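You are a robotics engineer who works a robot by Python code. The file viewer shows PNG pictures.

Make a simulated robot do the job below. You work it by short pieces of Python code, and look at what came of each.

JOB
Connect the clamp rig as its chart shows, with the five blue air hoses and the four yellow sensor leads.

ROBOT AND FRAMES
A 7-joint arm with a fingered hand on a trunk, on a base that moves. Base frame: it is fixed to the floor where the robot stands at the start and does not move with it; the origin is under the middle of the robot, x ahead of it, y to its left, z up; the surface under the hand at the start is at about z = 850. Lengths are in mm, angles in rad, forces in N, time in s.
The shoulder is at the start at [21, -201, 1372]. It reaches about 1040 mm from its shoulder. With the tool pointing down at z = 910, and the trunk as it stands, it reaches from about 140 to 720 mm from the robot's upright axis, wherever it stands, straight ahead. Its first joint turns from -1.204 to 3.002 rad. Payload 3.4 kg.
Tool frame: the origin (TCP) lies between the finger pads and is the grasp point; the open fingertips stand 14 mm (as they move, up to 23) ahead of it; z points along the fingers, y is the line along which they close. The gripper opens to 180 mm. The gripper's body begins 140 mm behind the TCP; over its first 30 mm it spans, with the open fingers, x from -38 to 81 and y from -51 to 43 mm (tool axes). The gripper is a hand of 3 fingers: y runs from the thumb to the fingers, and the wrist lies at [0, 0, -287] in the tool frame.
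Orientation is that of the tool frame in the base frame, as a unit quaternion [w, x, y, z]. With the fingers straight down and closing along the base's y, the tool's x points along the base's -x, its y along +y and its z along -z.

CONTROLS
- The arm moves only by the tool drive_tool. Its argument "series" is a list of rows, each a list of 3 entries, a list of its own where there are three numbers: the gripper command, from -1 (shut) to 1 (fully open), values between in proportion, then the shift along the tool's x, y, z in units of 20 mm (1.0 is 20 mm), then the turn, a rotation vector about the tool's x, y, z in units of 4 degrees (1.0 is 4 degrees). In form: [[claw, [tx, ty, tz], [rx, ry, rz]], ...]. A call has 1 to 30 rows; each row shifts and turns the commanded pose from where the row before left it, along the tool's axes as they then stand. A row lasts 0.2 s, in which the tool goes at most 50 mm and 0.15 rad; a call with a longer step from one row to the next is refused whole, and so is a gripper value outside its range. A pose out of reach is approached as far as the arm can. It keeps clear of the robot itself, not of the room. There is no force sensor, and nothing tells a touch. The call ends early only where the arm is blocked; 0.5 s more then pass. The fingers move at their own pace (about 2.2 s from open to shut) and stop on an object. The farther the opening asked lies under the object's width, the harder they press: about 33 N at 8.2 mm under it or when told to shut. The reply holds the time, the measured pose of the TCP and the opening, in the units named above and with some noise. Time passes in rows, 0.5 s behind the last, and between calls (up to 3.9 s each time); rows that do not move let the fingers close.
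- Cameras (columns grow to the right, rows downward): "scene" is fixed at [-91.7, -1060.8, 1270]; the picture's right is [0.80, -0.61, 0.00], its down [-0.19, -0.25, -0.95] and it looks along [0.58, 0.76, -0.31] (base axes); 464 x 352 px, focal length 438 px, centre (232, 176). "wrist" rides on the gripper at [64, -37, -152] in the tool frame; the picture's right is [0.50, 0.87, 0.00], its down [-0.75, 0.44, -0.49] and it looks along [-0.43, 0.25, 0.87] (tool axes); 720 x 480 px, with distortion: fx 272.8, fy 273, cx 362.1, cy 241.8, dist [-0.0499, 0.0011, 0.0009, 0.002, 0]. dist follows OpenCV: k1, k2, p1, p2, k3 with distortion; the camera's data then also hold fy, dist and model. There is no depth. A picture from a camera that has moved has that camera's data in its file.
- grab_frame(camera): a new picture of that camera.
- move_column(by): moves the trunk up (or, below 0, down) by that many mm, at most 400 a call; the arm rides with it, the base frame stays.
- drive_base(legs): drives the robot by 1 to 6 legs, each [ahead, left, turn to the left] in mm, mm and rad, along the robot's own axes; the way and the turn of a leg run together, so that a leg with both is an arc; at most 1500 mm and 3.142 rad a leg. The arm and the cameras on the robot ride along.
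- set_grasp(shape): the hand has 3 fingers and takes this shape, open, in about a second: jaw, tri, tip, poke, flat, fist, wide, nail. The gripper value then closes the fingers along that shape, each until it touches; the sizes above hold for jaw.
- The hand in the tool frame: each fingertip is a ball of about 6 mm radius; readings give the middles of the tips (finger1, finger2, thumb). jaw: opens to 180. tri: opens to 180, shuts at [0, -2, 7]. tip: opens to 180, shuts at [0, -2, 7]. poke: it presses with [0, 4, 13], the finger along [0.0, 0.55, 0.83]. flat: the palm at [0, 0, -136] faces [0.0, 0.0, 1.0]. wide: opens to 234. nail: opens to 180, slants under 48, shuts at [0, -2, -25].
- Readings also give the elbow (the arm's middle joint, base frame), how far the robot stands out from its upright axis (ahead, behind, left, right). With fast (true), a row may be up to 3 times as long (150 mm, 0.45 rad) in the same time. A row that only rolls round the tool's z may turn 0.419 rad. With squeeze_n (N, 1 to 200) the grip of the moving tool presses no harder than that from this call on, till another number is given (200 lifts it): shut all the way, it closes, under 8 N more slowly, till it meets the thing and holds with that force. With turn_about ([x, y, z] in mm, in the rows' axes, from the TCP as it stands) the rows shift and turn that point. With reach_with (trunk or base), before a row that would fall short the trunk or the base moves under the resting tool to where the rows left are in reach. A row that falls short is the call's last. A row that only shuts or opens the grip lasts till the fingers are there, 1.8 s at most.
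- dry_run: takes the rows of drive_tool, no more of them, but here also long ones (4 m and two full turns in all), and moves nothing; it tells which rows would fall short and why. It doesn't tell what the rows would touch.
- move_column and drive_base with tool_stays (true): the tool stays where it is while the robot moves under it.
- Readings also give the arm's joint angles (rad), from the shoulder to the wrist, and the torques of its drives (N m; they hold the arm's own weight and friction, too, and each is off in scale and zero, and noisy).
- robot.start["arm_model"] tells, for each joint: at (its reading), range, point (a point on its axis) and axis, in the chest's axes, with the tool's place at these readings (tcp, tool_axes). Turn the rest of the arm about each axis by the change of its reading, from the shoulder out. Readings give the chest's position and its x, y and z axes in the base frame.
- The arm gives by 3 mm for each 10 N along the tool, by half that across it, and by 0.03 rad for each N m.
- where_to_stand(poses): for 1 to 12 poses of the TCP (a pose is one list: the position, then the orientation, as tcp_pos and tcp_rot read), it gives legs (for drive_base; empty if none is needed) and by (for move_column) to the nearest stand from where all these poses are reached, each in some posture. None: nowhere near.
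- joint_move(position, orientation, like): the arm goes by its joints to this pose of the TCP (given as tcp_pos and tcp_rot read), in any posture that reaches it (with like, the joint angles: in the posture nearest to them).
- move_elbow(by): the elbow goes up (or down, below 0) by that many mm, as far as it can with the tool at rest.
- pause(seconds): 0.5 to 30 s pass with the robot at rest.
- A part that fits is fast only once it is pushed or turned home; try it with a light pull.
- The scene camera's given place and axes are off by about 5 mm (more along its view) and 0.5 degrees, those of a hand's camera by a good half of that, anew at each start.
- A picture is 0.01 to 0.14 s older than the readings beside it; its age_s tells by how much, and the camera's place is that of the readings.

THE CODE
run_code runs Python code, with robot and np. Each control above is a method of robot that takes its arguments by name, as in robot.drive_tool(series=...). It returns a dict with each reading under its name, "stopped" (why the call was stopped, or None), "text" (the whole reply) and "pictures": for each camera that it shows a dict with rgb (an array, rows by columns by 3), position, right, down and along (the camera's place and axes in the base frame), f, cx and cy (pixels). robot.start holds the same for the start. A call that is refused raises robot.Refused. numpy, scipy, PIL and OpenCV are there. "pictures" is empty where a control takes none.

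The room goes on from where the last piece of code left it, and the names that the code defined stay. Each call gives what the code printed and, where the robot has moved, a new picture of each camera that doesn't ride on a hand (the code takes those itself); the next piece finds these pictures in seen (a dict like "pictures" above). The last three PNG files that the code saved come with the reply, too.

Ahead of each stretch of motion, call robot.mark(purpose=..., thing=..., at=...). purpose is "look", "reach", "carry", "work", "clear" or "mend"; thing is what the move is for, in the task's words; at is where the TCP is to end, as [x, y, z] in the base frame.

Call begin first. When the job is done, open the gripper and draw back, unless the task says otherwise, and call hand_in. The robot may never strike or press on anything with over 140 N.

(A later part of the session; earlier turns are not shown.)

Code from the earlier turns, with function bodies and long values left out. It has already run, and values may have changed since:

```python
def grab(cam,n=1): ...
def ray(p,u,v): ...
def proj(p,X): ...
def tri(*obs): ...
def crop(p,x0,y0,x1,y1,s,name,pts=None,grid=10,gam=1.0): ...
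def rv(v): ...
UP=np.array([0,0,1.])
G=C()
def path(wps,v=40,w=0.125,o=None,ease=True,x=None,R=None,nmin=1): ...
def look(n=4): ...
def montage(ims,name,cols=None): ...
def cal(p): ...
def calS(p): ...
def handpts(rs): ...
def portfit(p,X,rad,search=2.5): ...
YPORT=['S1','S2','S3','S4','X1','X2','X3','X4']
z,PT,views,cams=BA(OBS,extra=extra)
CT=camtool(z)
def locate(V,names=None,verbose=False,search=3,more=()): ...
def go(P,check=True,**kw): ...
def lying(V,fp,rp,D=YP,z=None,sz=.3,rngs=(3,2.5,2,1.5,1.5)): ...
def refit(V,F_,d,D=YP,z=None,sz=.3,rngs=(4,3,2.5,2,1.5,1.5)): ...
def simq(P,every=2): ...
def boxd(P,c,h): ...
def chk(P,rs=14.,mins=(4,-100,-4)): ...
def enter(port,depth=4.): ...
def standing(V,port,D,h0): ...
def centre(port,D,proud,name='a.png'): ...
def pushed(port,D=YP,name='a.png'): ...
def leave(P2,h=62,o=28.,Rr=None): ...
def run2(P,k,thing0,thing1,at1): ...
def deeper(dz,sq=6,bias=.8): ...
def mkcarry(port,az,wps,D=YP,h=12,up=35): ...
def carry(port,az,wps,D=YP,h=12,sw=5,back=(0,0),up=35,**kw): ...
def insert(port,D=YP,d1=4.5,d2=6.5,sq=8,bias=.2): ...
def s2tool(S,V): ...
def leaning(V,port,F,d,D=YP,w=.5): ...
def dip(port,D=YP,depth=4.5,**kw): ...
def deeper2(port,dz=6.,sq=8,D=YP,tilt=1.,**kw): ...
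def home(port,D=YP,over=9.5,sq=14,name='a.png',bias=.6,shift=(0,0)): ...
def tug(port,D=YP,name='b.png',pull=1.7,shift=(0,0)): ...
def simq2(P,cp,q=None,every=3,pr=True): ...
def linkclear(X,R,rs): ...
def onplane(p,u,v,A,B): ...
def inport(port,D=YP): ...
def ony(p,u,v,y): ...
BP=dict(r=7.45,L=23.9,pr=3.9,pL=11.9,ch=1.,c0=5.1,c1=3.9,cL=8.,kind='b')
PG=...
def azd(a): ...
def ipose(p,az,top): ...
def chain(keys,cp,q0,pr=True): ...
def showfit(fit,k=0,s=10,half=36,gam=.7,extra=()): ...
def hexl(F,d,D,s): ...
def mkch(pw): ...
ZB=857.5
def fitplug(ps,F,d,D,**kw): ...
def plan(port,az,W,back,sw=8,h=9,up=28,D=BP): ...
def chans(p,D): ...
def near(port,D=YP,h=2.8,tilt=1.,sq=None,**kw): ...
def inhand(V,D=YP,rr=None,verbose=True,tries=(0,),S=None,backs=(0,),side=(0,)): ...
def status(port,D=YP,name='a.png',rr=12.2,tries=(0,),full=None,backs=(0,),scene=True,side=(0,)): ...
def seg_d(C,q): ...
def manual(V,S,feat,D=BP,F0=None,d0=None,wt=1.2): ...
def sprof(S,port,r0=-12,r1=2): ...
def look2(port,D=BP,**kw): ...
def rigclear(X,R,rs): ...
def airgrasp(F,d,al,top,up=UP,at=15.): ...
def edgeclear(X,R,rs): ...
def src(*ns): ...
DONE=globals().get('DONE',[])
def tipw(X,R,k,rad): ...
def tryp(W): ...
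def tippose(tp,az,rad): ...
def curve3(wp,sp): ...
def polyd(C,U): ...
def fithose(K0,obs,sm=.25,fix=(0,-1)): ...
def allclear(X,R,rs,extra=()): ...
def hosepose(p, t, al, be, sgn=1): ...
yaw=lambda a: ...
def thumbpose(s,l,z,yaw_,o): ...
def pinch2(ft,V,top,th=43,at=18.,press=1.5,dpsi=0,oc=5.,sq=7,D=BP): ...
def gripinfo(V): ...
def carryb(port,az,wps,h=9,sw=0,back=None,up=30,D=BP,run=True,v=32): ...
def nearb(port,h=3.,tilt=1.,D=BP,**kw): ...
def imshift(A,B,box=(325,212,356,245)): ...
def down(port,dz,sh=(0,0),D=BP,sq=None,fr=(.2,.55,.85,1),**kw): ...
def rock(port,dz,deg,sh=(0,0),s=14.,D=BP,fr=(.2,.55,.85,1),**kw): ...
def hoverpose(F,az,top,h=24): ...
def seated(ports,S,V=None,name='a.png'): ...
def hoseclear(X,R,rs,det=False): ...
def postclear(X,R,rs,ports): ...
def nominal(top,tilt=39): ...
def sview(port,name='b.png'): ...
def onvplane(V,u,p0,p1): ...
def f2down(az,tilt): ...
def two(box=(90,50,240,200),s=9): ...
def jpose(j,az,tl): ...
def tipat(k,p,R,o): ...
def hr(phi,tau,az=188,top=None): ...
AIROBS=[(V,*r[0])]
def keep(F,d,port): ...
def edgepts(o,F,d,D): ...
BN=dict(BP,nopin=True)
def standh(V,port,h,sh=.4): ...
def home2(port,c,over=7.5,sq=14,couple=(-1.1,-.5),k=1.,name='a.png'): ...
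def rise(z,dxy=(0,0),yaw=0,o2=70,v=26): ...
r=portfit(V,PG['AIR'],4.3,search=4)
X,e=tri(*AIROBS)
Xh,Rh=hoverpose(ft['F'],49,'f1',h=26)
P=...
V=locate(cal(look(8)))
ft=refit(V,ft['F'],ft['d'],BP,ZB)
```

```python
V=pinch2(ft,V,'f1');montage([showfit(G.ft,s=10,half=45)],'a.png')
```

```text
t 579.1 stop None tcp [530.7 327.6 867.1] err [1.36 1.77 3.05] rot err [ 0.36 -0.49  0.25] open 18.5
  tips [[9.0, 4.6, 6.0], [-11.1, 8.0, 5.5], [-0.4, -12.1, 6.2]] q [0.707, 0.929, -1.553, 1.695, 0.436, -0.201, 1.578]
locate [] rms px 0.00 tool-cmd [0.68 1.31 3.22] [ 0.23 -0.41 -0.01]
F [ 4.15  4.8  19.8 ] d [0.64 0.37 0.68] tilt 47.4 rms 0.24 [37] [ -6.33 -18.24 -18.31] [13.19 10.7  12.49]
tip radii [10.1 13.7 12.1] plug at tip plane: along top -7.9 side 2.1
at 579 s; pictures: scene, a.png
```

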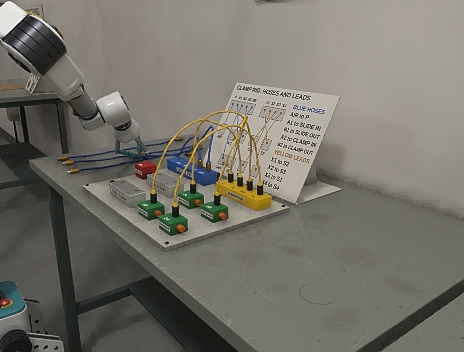

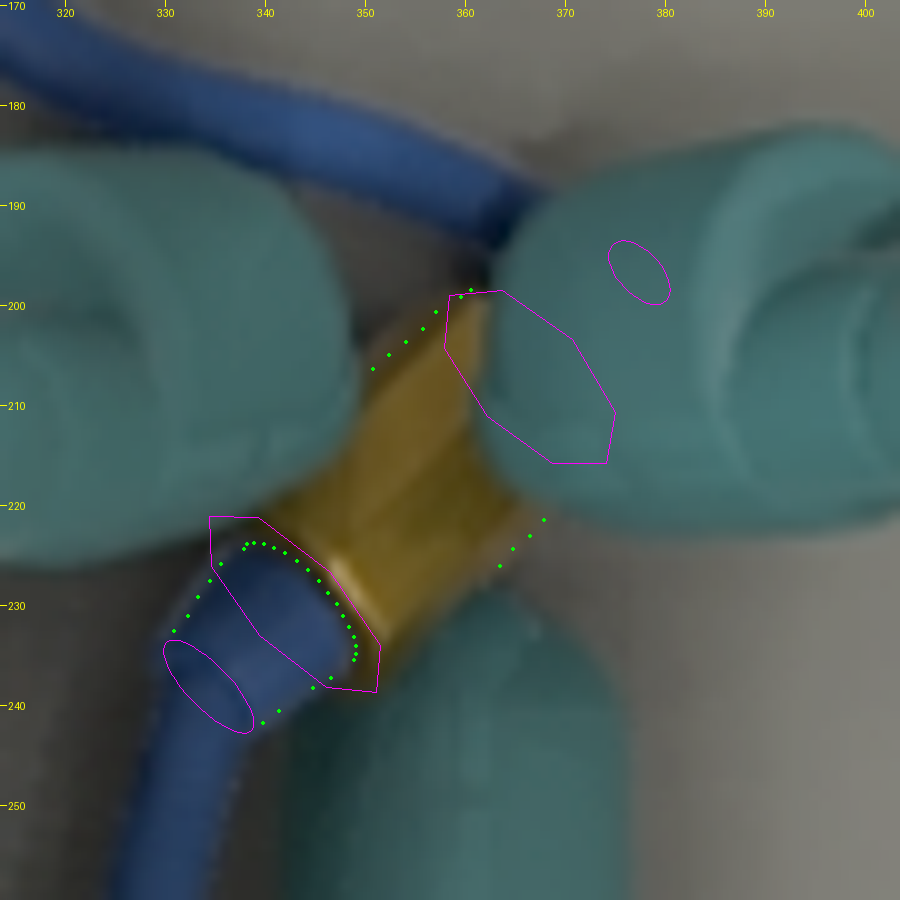

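```python
print({k:PT[k].round() for k in YPORT})
carryb('CI',158,[((485,275,985),hr(62,40,232)),((410,175,1055),hr(105,27,215)),((370,50,1060),hr(145,26,185)),((390,-50,1010),hr(158,40,165))],h=11,back=(-.3,-.4),up=28,run=False,v=34)
simq(G.P,4);x_,R_,_=G.P[-1];print(x_+R_@CT['position'],x_-R_[:,2]*287)
```

```text
{'S1': array([ 436., -189.,  893.]), 'S2': array([ 438., -290.,  893.]), 'S3': array([ 326., -192.,  893.]), 'S4': array([ 328., -292.,  893.]), 'X1': array([ 561., -177.,  893.]), 'X2': array([ 562., -217.,  893.]), 'X3': array([ 563., -257.,  893.]), 'X4': array([ 564., -297.,  893.])}
rows 27 min clearance chart/rig/table [185.09  18.32   1.25] [ 0 26  0]
every row is in reach
0 [ 0.73  0.94 -1.58  1.7   0.46 -0.19  1.57] 0.0 0.0 [ 148.  -33. 1252.] [ 390.  166. 1064.]
4 [ 0.96  1.1  -1.75  1.93  0.63 -0.28  1.43] 0.0 0.0 [ 143.  -70. 1320.] [ 379.  146. 1142.]
8 [ 1.28  1.31 -1.87  2.21  0.99 -0.56  0.85] 0.0 0.0 [ 102. -104. 1394.] [ 355.  121. 1249.]
12 [ 1.35  1.48 -1.84  2.38  0.99 -0.8   0.37] 0.0 0.0 [  42. -121. 1417.] [ 311.  104. 1307.]
16 [ 1.31  1.64 -1.82  2.45  0.9  -0.89 -0.13] 0.0 0.0 [ -16. -127. 1430.] [ 271.   75. 1320.]
20 [ 1.21  1.78 -1.86  2.41  0.59 -0.79 -0.5 ] 0.0 0.0 [ -67. -124. 1448.] [ 231.   30. 1303.]
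24 [ 1.13  1.63 -2.1   1.97 -0.26 -0.61 -0.01] 0.0 0.0 [ -22. -127. 1423.] [ 227.  -21. 1184.]
26 [ 1.03  1.52 -2.1   1.83 -0.44 -0.65  0.21] 0.0 0.0 [  13. -124. 1402.] [ 228.  -19. 1133.]
[ 275.11 -102.74 1012.09] [ 228.09  -18.49 1132.39]
at 579 s; pictures: scene
```

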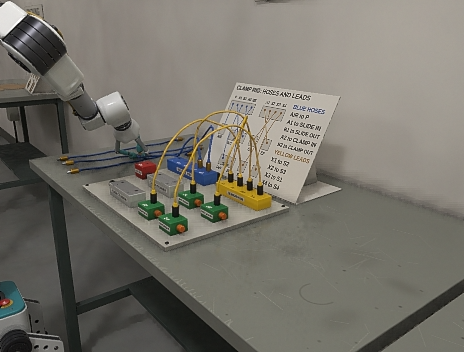

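```python
carryb('CI',158,[((490,275,985),hr(62,40,232)),((420,170,1055),hr(105,27,215)),((385,45,1055),hr(145,26,185)),((395,-55,1005),hr(158,40,165))],h=11,back=(-.3,-.4),up=28,v=34)
crop(G.S,110,50,260,200,9,'c.png',grid=10,gam=.8)
```

```text
rows 26 min clearance chart/rig/table [185.09  18.32   1.25] [ 0 25  0]
every row is in reach
t 584.9 stop None tcp [422.6 -96.1 935.5] err [-1.52  0.84 -2.51] rot err [ 0.22 -0.68 -0.08] open 15.1
  tips [[5.8, 4.4, 5.6], [-10.8, 8.5, 7.3], [0.5, -12.0, 6.8]] q [1.176, 1.518, -2.255, 1.857, -0.461, -0.688, 0.236]
locate ['SI', 'CO', 'B1', 'A1', 'P', 'SO'] rms px 0.08 tool-cmd [-2.01  1.57 -1.77] [ 0.15 -0.88 -0.08]
F [ 1.86  2.46 20.91] d [0.52 0.31 0.8 ] tilt 37.1 rms 0.26 [35, 31] [ -9.57 -15.53 -16.45] [12.74 11.88 11.81]
pin-port [ 2.9  -0.96 11.21] (wrist only [ 4.24 -1.17 11.35] ) dir [ 0.18 -0.05 -0.98]
tip radii [ 7.3 13.7 12. ] plug at tip plane: along top -7.7 side 1.0
at 585 s; pictures: scene, a.png, b.png, c.png
```

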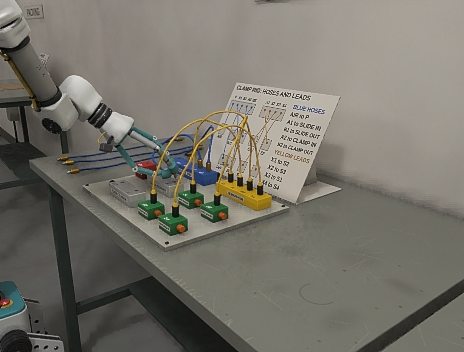

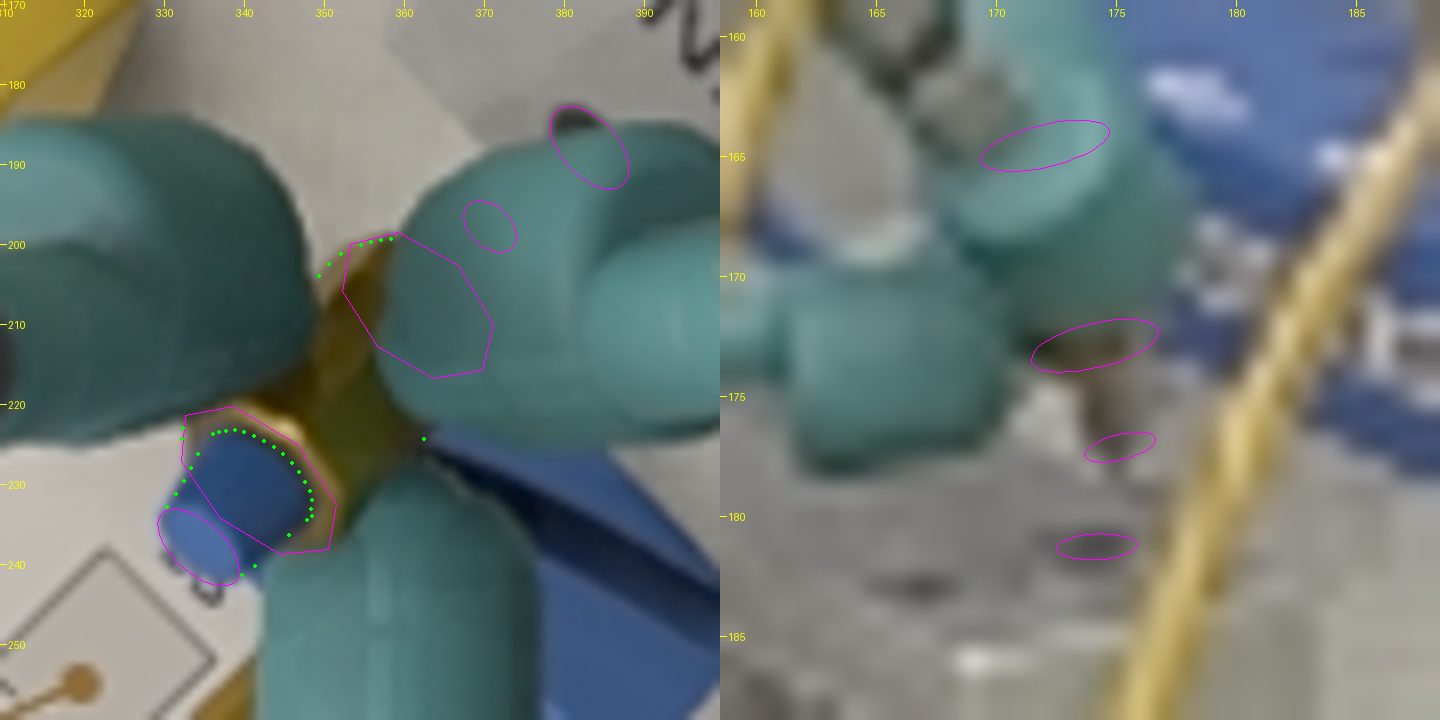

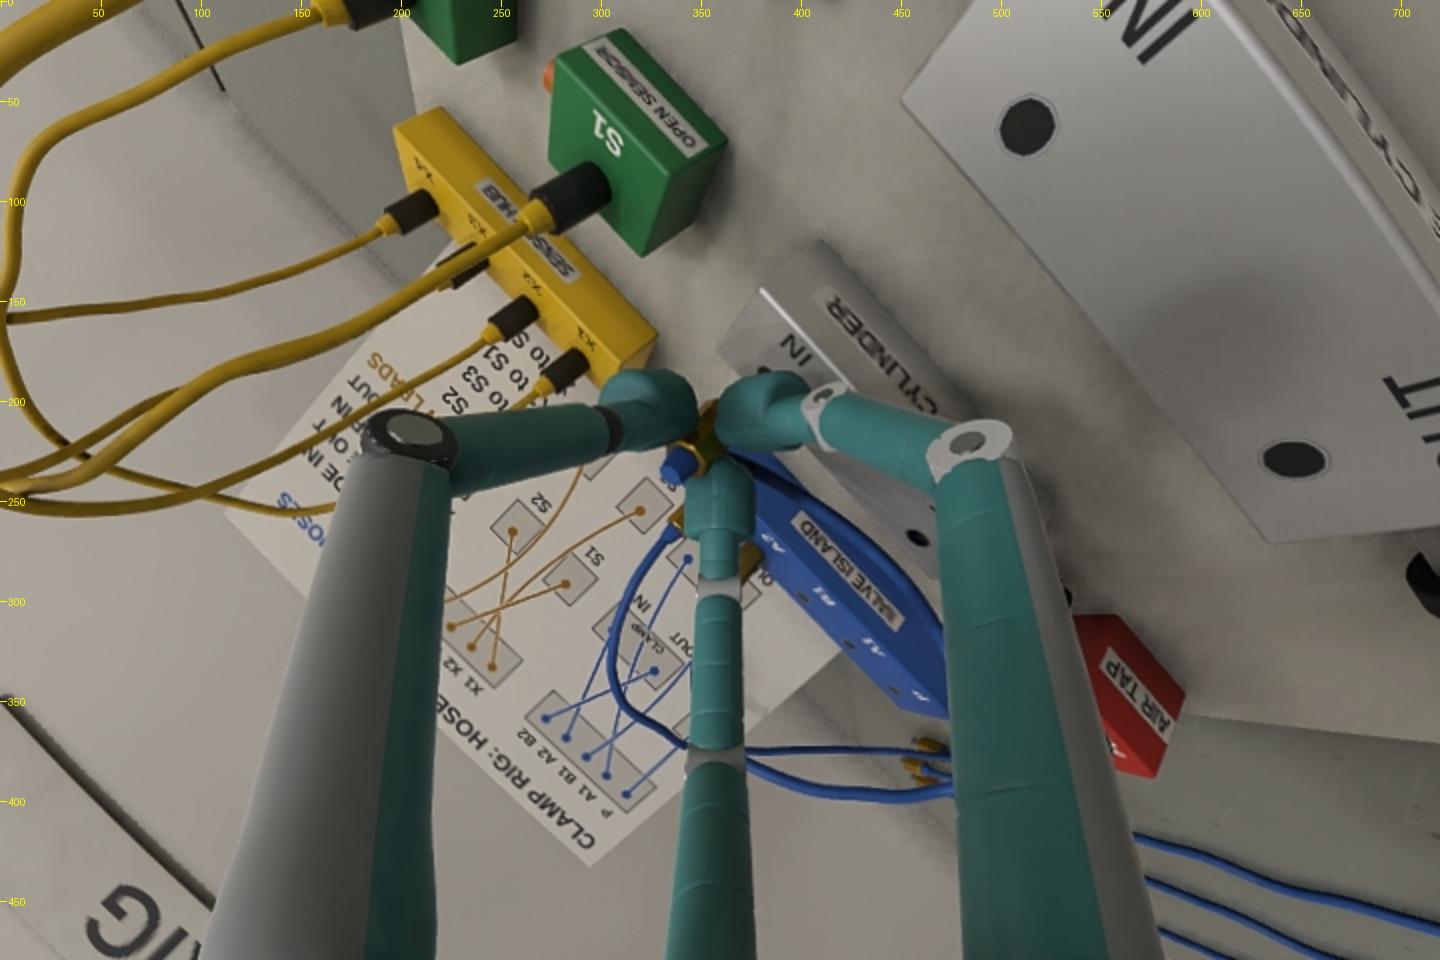

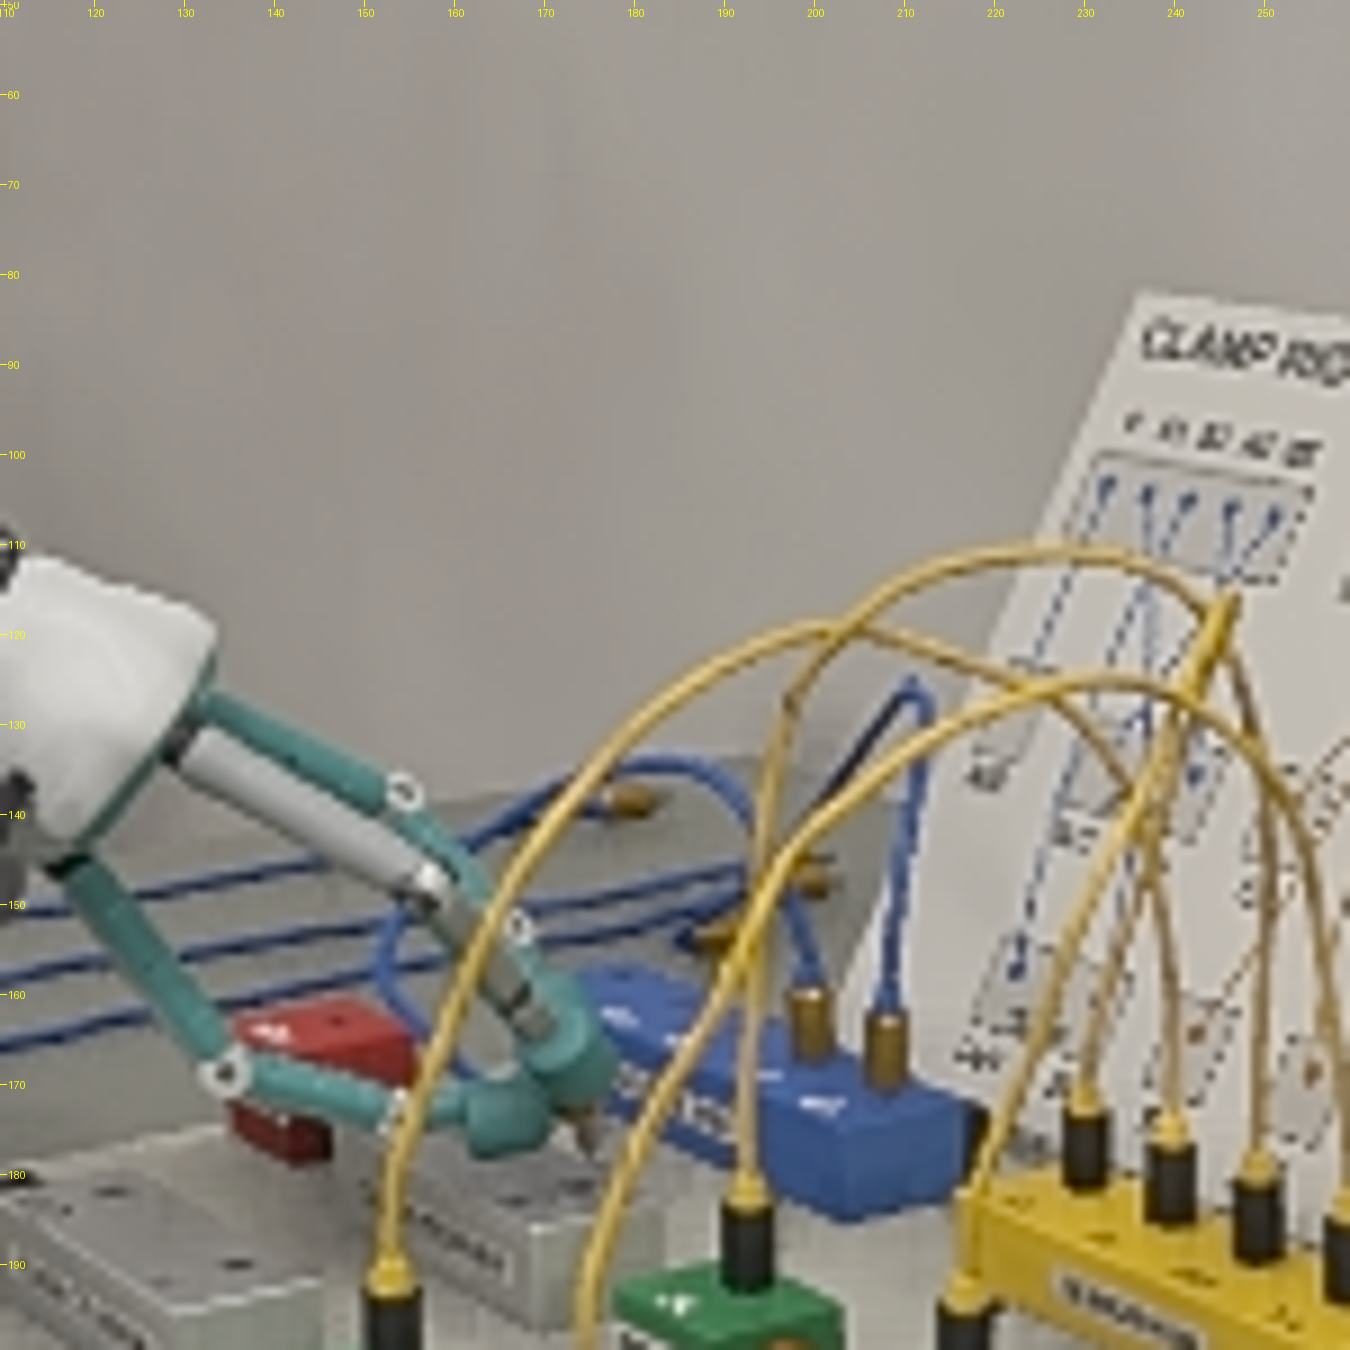

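```python
V=G.V;S=calS(grab('scene',48));x,R=V['tool']
def match(V,S,Uw,Us,rs=13.,t=np.arange(60,420,1.)):
    x,R=V['tool'];H=handpts(rs);Pw=H[:,:3]@R.T+x;Us=np.array(Us,float)
    for u in Uw:
        d=ray(V,*u);Q=np.array(V['position'])+t[:,None]*d;e=np.abs(polyd(Us,proj(S,Q)))
        i=[j for j in range(1,len(t)-1) if e[j]<=e[j-1] and e[j]<=e[j+1] and e[j]<1.5]
        print(u,[(Q[j].round().tolist(),round(float((np.linalg.norm(Pw-Q[j],axis=1)-H[:,3]).min()-3),1)) for j in i])
match(V,S,[(366,227),(380,234),(400,247),(440,286),(470,320),(475,394),(440,398),(400,391),(374,382)],[(175,174),(169,172),(163,169),(156,163),(152,156),(154,150),(162,143),(175,136),(185,134),(193,141),(198,150)])
print('boot end',x+R@(G.F-G.d*31.7),'tips',x+V['tips']@R.T)
montage([crop(V,315,195,435,295,7,None,grid=10,gam=.55),crop(S,145,145,185,185,17,None,grid=5,gam=.8)],'a.png')
```

```text
(366, 227) [([395.0, -91.0, 948.0], 17.6)]
(380, 234) [([403.0, -82.0, 940.0], 9.7)]
(400, 247) [([417.0, -66.0, 929.0], 16.7), ([463.0, -55.0, 904.0], 45.6)]
(440, 286) [([440.0, -18.0, 914.0], 57.9)]
(470, 320) [([457.0, 29.0, 906.0], 101.8)]
(475, 394) [([478.0, 87.0, 940.0], 145.1)]
(440, 398) [([504.0, 78.0, 959.0], 145.2)]
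(400, 391) [([523.0, 52.0, 977.0], 135.3), ([583.0, 89.0, 970.0], 204.0)]
(374, 382) [([507.0, 17.0, 989.0], 99.8)]
boot end [429.45 -97.56 951.29] tips [[ 421.89  -94.2   927.14]
 [ 435.09  -86.84  935.3 ]
 [ 426.28 -108.52  935.74]]
at 585 s; pictures: a.png
```

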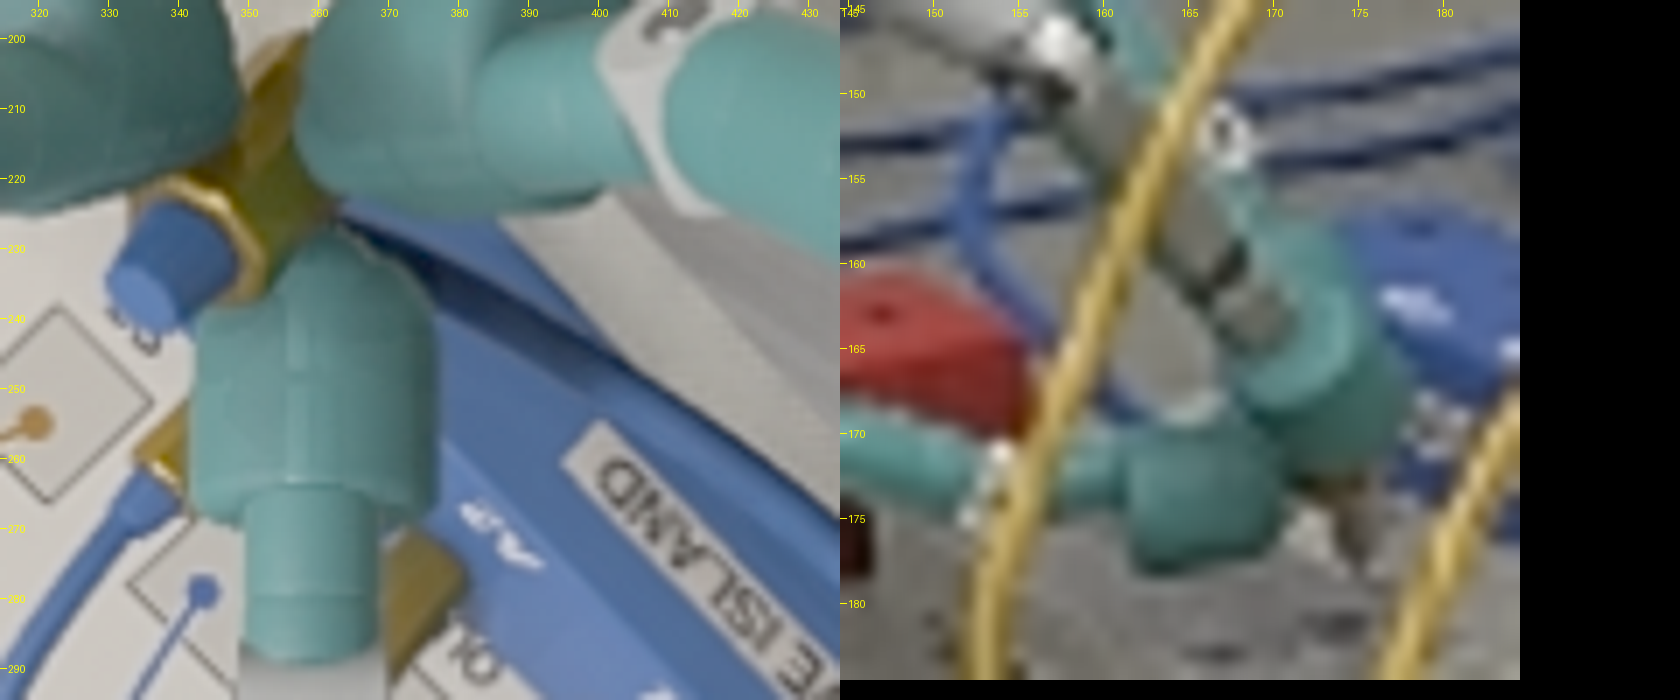

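```python
nearb('CI',h=3.5,tilt=.85);sview('CI');print(G.V['tool'][0]-G.x)
```

```text
t 585.9 stop None tcp [424.  -96.4 930.7] err [-1.81  0.88 -1.84] rot err [ 0.23 -0.74 -0.15] open 15.0
  tips [[5.8, 4.4, 5.6], [-10.8, 8.5, 7.3], [0.5, -12.0, 6.8]] q [1.241, 1.532, -2.22, 1.908, -0.063, -0.618, -0.136]
locate ['SI', 'CO', 'B1', 'A1', 'P', 'SO'] rms px 0.09 tool-cmd [-2.86  1.82 -1.03] [ 0.35 -0.85 -0.11]
F [ 1.59  2.12 20.24] d [0.49 0.31 0.82] tilt 35.3 rms 0.31 [32, 37] [ -9.19 -14.67 -15.83] [12.36 12.09 11.43]
pin-port [-0.6   0.23  5.02] (wrist only [0.69 0.04 4.31] ) dir [ 0.06 -0.01 -1.  ]
tip radii [ 7.3 13.7 12. ] plug at tip plane: along top -6.9 side 0.7
[-2.86  1.82 -1.03]
at 586 s; pictures: scene, a.png, b.png
```

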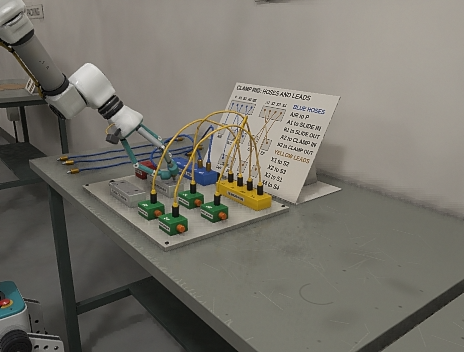

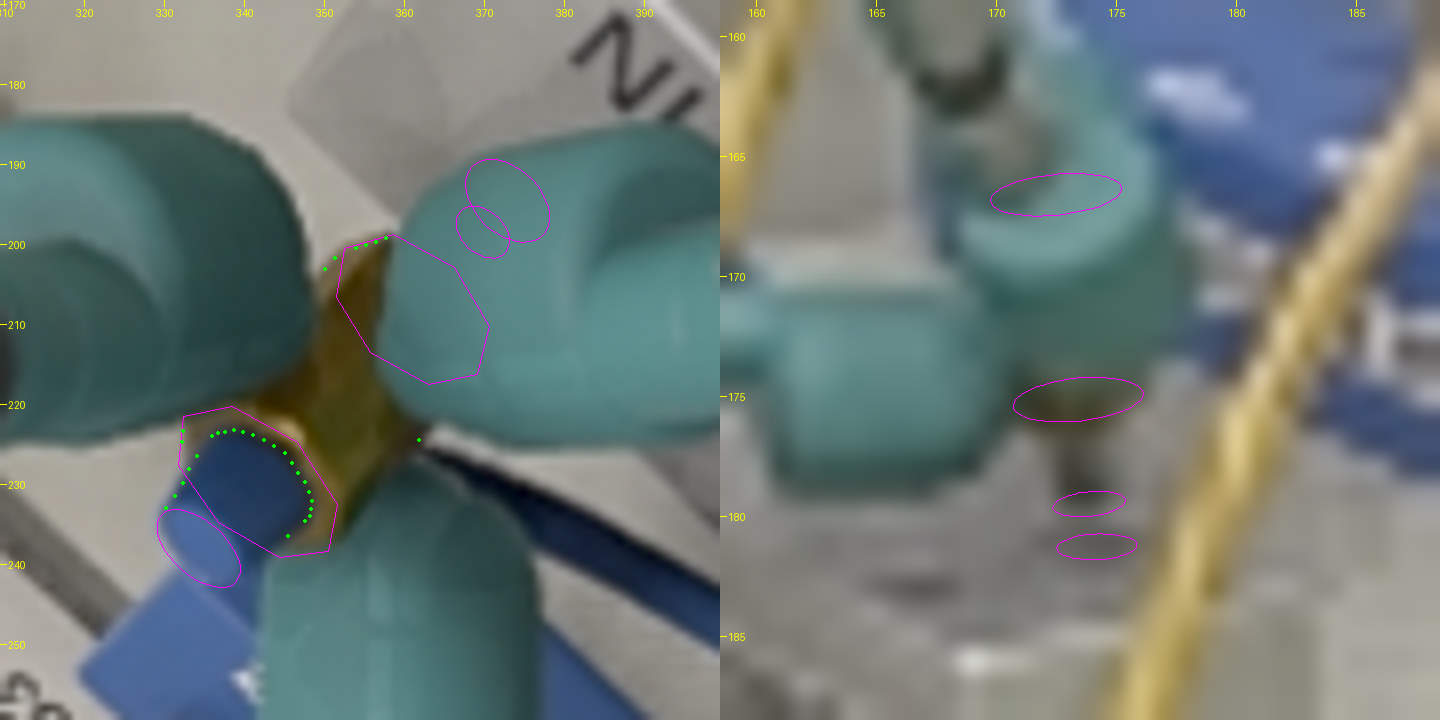

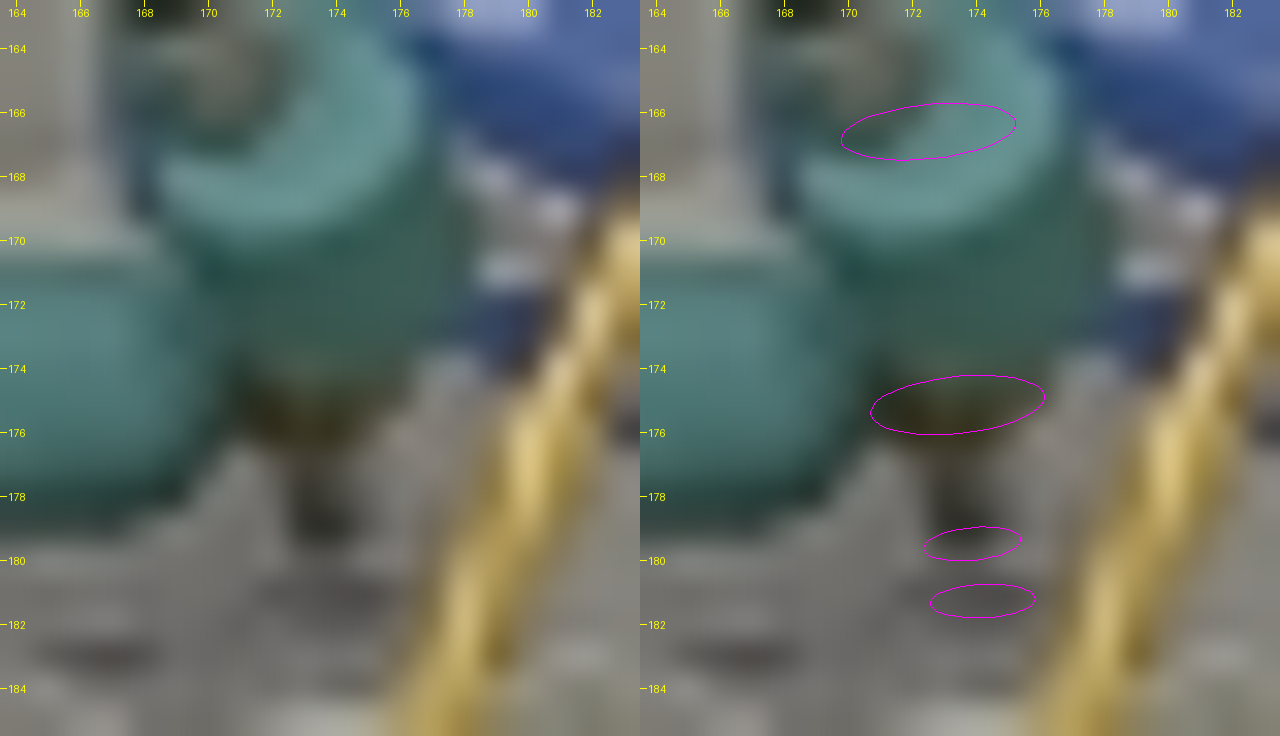

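```python
down('CI',8.0,sh=(.25,-.15),D=BN,scene=False);sview('CI','c.png');inport('CI',BN)
```

```text
t 586.9 stop None tcp [424.6 -97.  923.3] err [-1.46  0.43 -1.24] rot err [ 0.34 -0.84 -0.1 ] open 15.1
  tips [[5.8, 4.4, 5.6], [-11.1, 8.3, 6.0], [0.5, -12.0, 6.8]] q [1.227, 1.515, -2.222, 1.883, -0.086, -0.611, -0.101]
locate ['SI', 'CO', 'B1', 'A1', 'P', 'SO'] rms px 0.11 tool-cmd [-2.27  1.26 -0.03] [ 0.26 -0.91 -0.16]
F [ 0.93  2.44 21.22] d [0.5  0.33 0.8 ] tilt 36.7 rms 0.19 [31] [ -9.45 -16.3  -16.5 ] [13.5  12.04 12.01]
pin-port [ 1.14 -0.08 -2.48] (wrist only [ 1.14 -0.08 -2.48] ) dir [ 0.05  0.01 -1.  ]
tip radii [ 7.3 13.9 12. ] plug at tip plane: along top -8.5 side 1.1
deflection change [ 0.6 -0.6  1. ] plug shift px [-0.8  0.2]
in port: pin [ 0.12  0.04 -2.55] dir [ 0.02  0.02 -1.  ] [34] 0.23 (array([ -9.15, -16.33, -16.41]), array([13.05, 12.08, 11.86]))
at 587 s; pictures: scene, a.png, b.png, c.png
```

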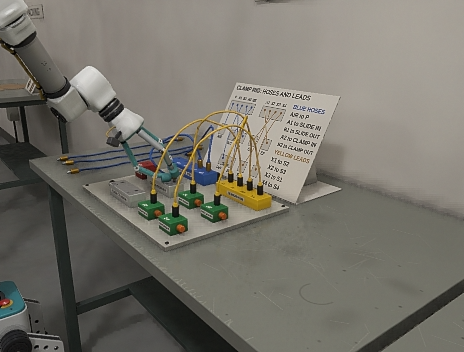

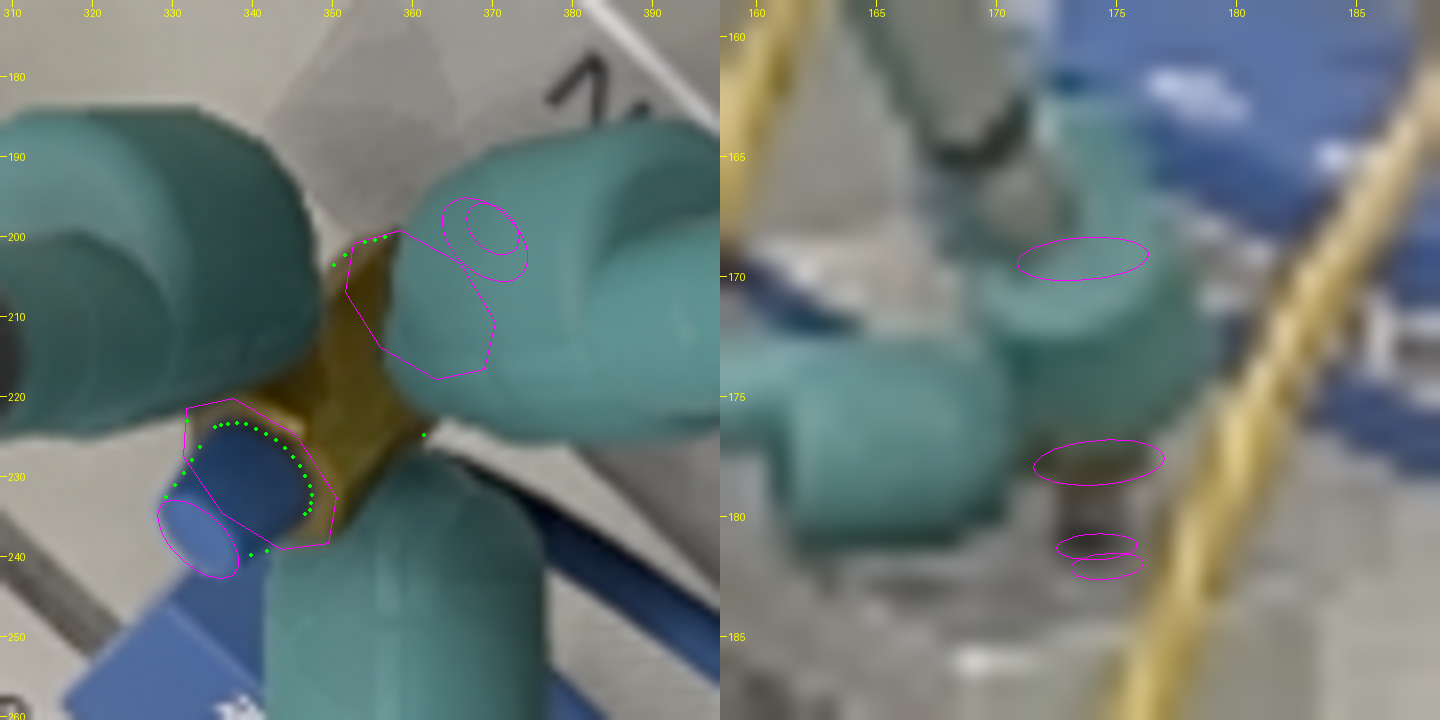

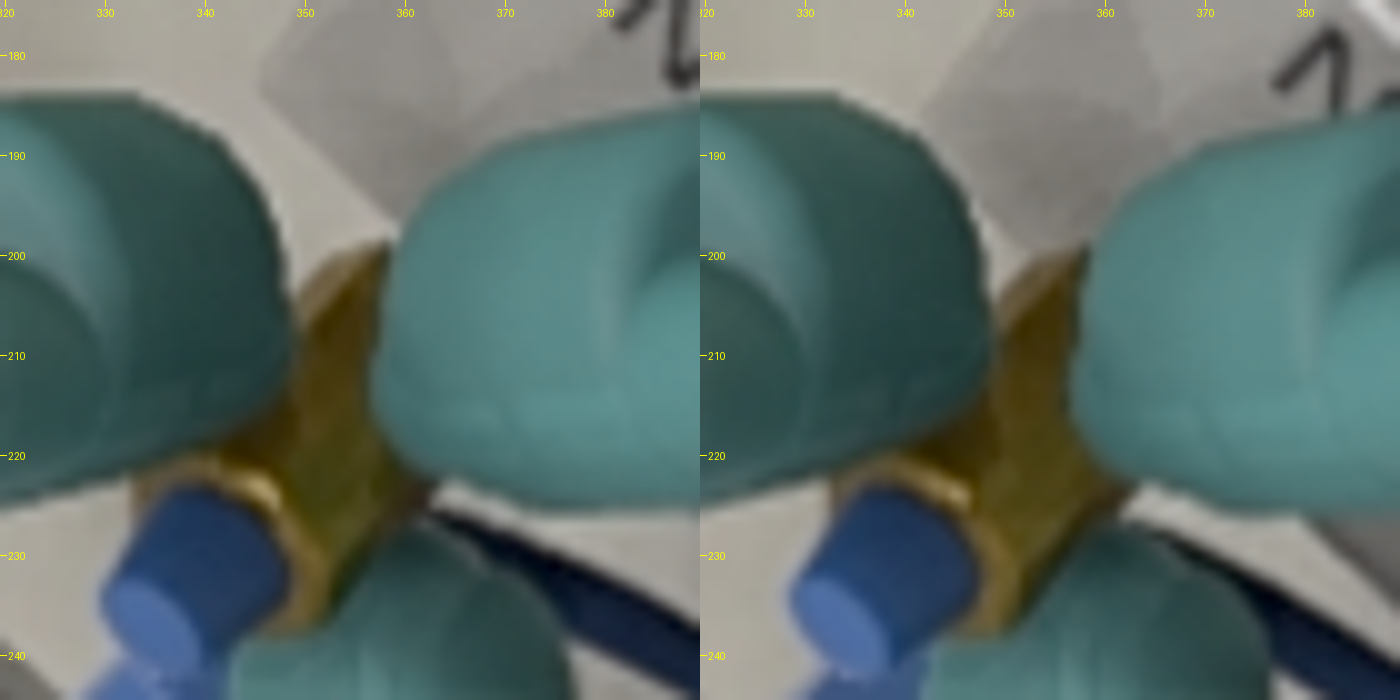

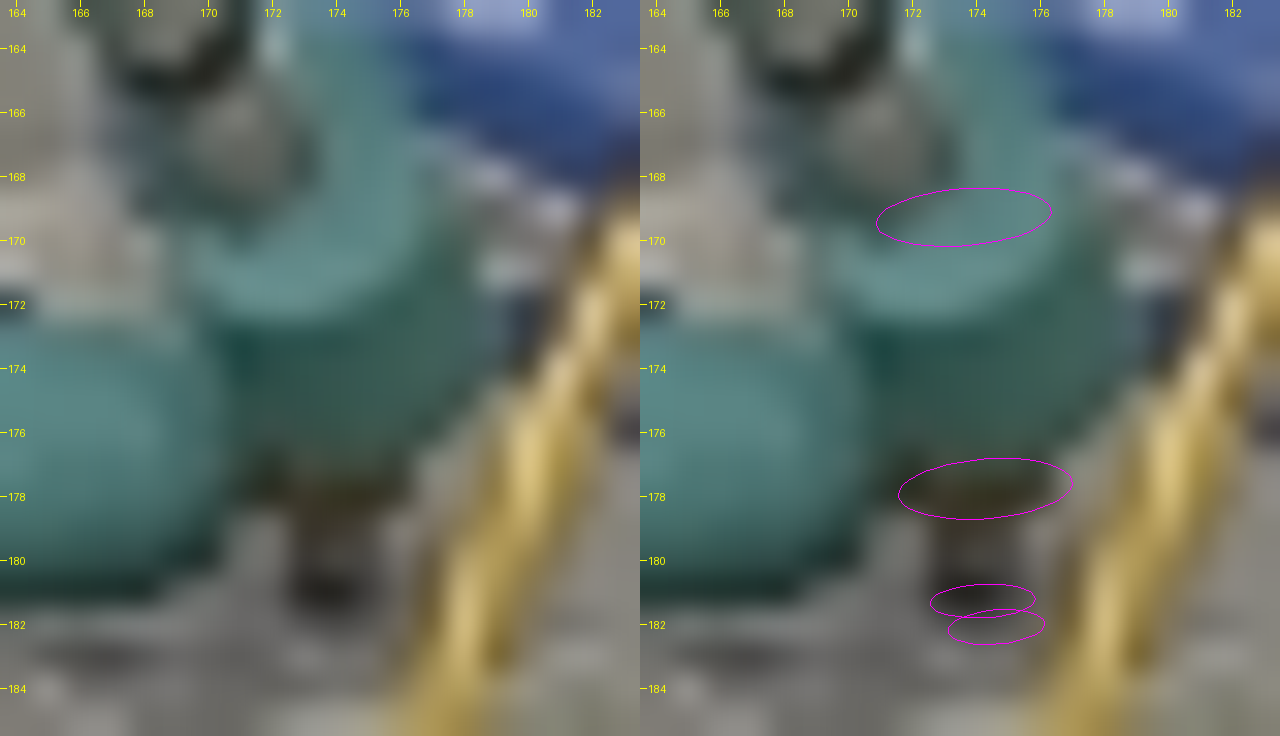

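```python
rock('CI',2.6,5,sh=(-.2,0),s=14,D=BN,scene=False);inport('CI',BN);print(G.V['tool'][0]-PT['CI'])
```

```text
t 588.2 stop None tcp [424.5 -95.9 922.6] err [-1.71  1.68 -0.27] rot err [ 0.48 -0.49 -0.15] open 12.9
  tips [[3.6, 1.8, 3.9], [-10.1, 8.2, 7.4], [-0.2, -11.8, 7.2]] q [1.276, 1.515, -2.208, 1.906, 0.173, -0.606, -0.33]
locate ['SI', 'CO', 'B1', 'A1', 'P', 'SO'] rms px 0.08 tool-cmd [-2.47  1.86  0.45] [ 0.33 -0.64 -0.15]
F [-1.19  1.28 22.12] d [0.46 0.29 0.84] tilt 32.6 rms 0.21 [29] [-13.02 -14.49 -15.87] [13.63 11.57 11.96]
pin-port [ 1.59  0.1  -4.11] (wrist only [ 1.59  0.1  -4.11] ) dir [ 0.02  0.01 -1.  ]
tip radii [ 4.  13.  11.8] plug at tip plane: along top -10.0 side 1.4
deflection change [-0.2  0.6  0.5] plug shift px [-1.2  1.3]
in port: pin [ 0.07  0.12 -3.95] dir [-0.01  0.01 -1.  ] [30] 0.23 (array([-12.45, -14.32, -15.49]), array([12.92, 11.59, 11.59]))
[-10.91   3.19  26.33]
at 588 s; pictures: scene, a.png, b.png
```

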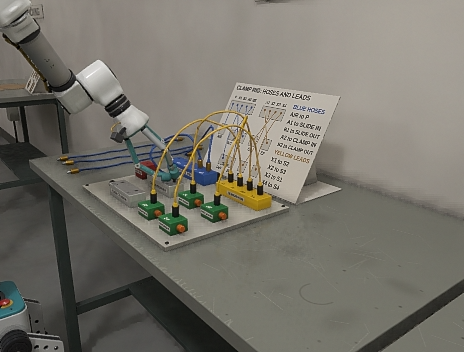

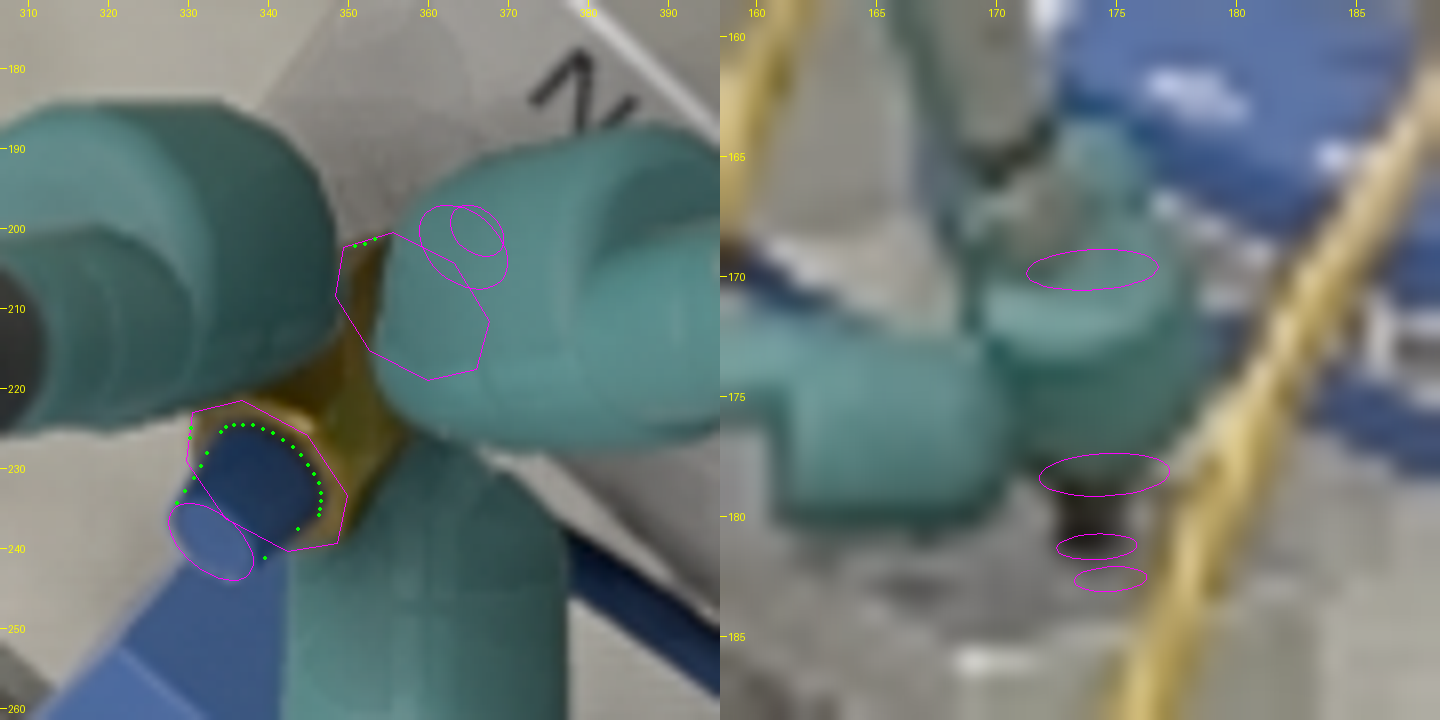

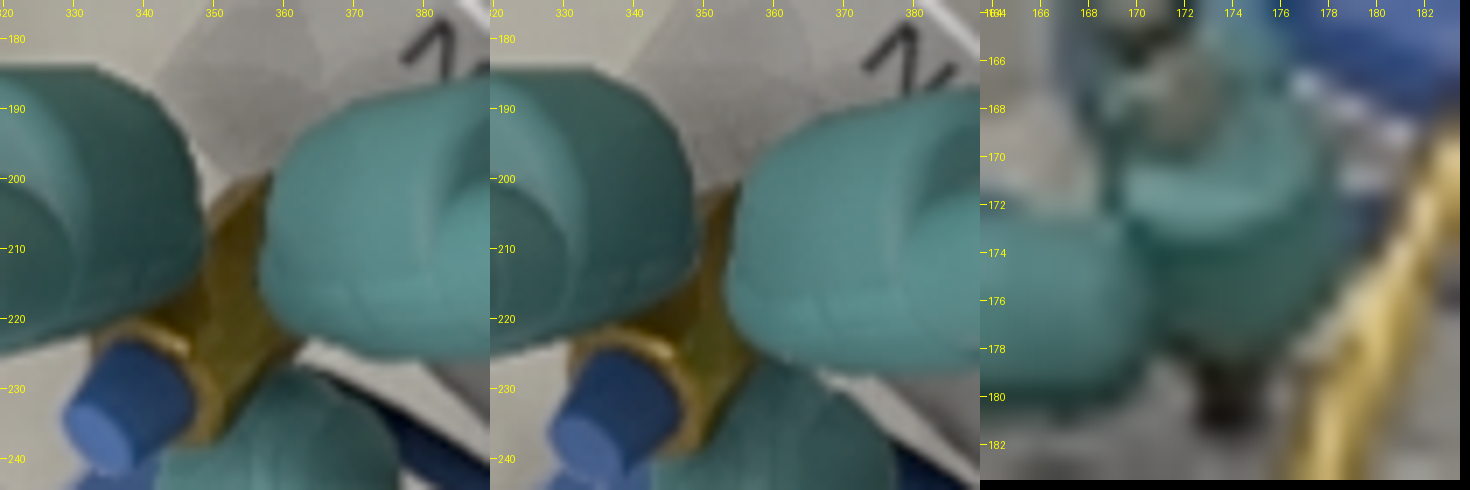

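```python
down('CI',1.8,sh=(.5,-.2),D=BN,scene=False);inport('CI',BN);print(G.V['tool'][0]-PT['CI']);sview('CI','c.png')
```

```text
t 589.5 stop None tcp [425.5 -97.  920.4] err [-1.21  0.78 -0.67] rot err [ 0.48 -0.49 -0.15] open 9.1
  tips [[2.0, 1.1, 3.2], [-5.7, 6.8, 5.1], [0.4, -9.0, 7.0]] q [1.272, 1.51, -2.208, 1.899, 0.171, -0.6, -0.325]
locate ['SI', 'CO', 'B1', 'A1', 'P', 'SO'] rms px 0.08 tool-cmd [-2.12  1.35  0.57] [ 0.35 -0.63 -0.17]
F [ 1.2 -0.  19.6] d [0.77 0.17 0.61] tilt 52.3 rms 0.33 [8] [ -9.23 -13.06  -9.84] [13.62 11.55 11.98]
pin-port [-5.49 -3.33 -3.55] (wrist only [-5.49 -3.33 -3.55] ) dir [-0.36 -0.12 -0.92]
tip radii [2.3 8.9 9. ] plug at tip plane: along top -14.5 side 4.4
deflection change [ 0.3 -0.5  0.1] plug shift px [-3.   7.6]
in port: pin [-0.79 -0.12 -4.43] dir [-0.2  -0.04 -0.98] [5] 0.3 (array([-10.59, -12.76, -11.44]), array([14.44, 11.08, 13.5 ]))
[-10.07   2.48  24.65]
at 590 s; pictures: scene, a.png, b.png, c.png
```

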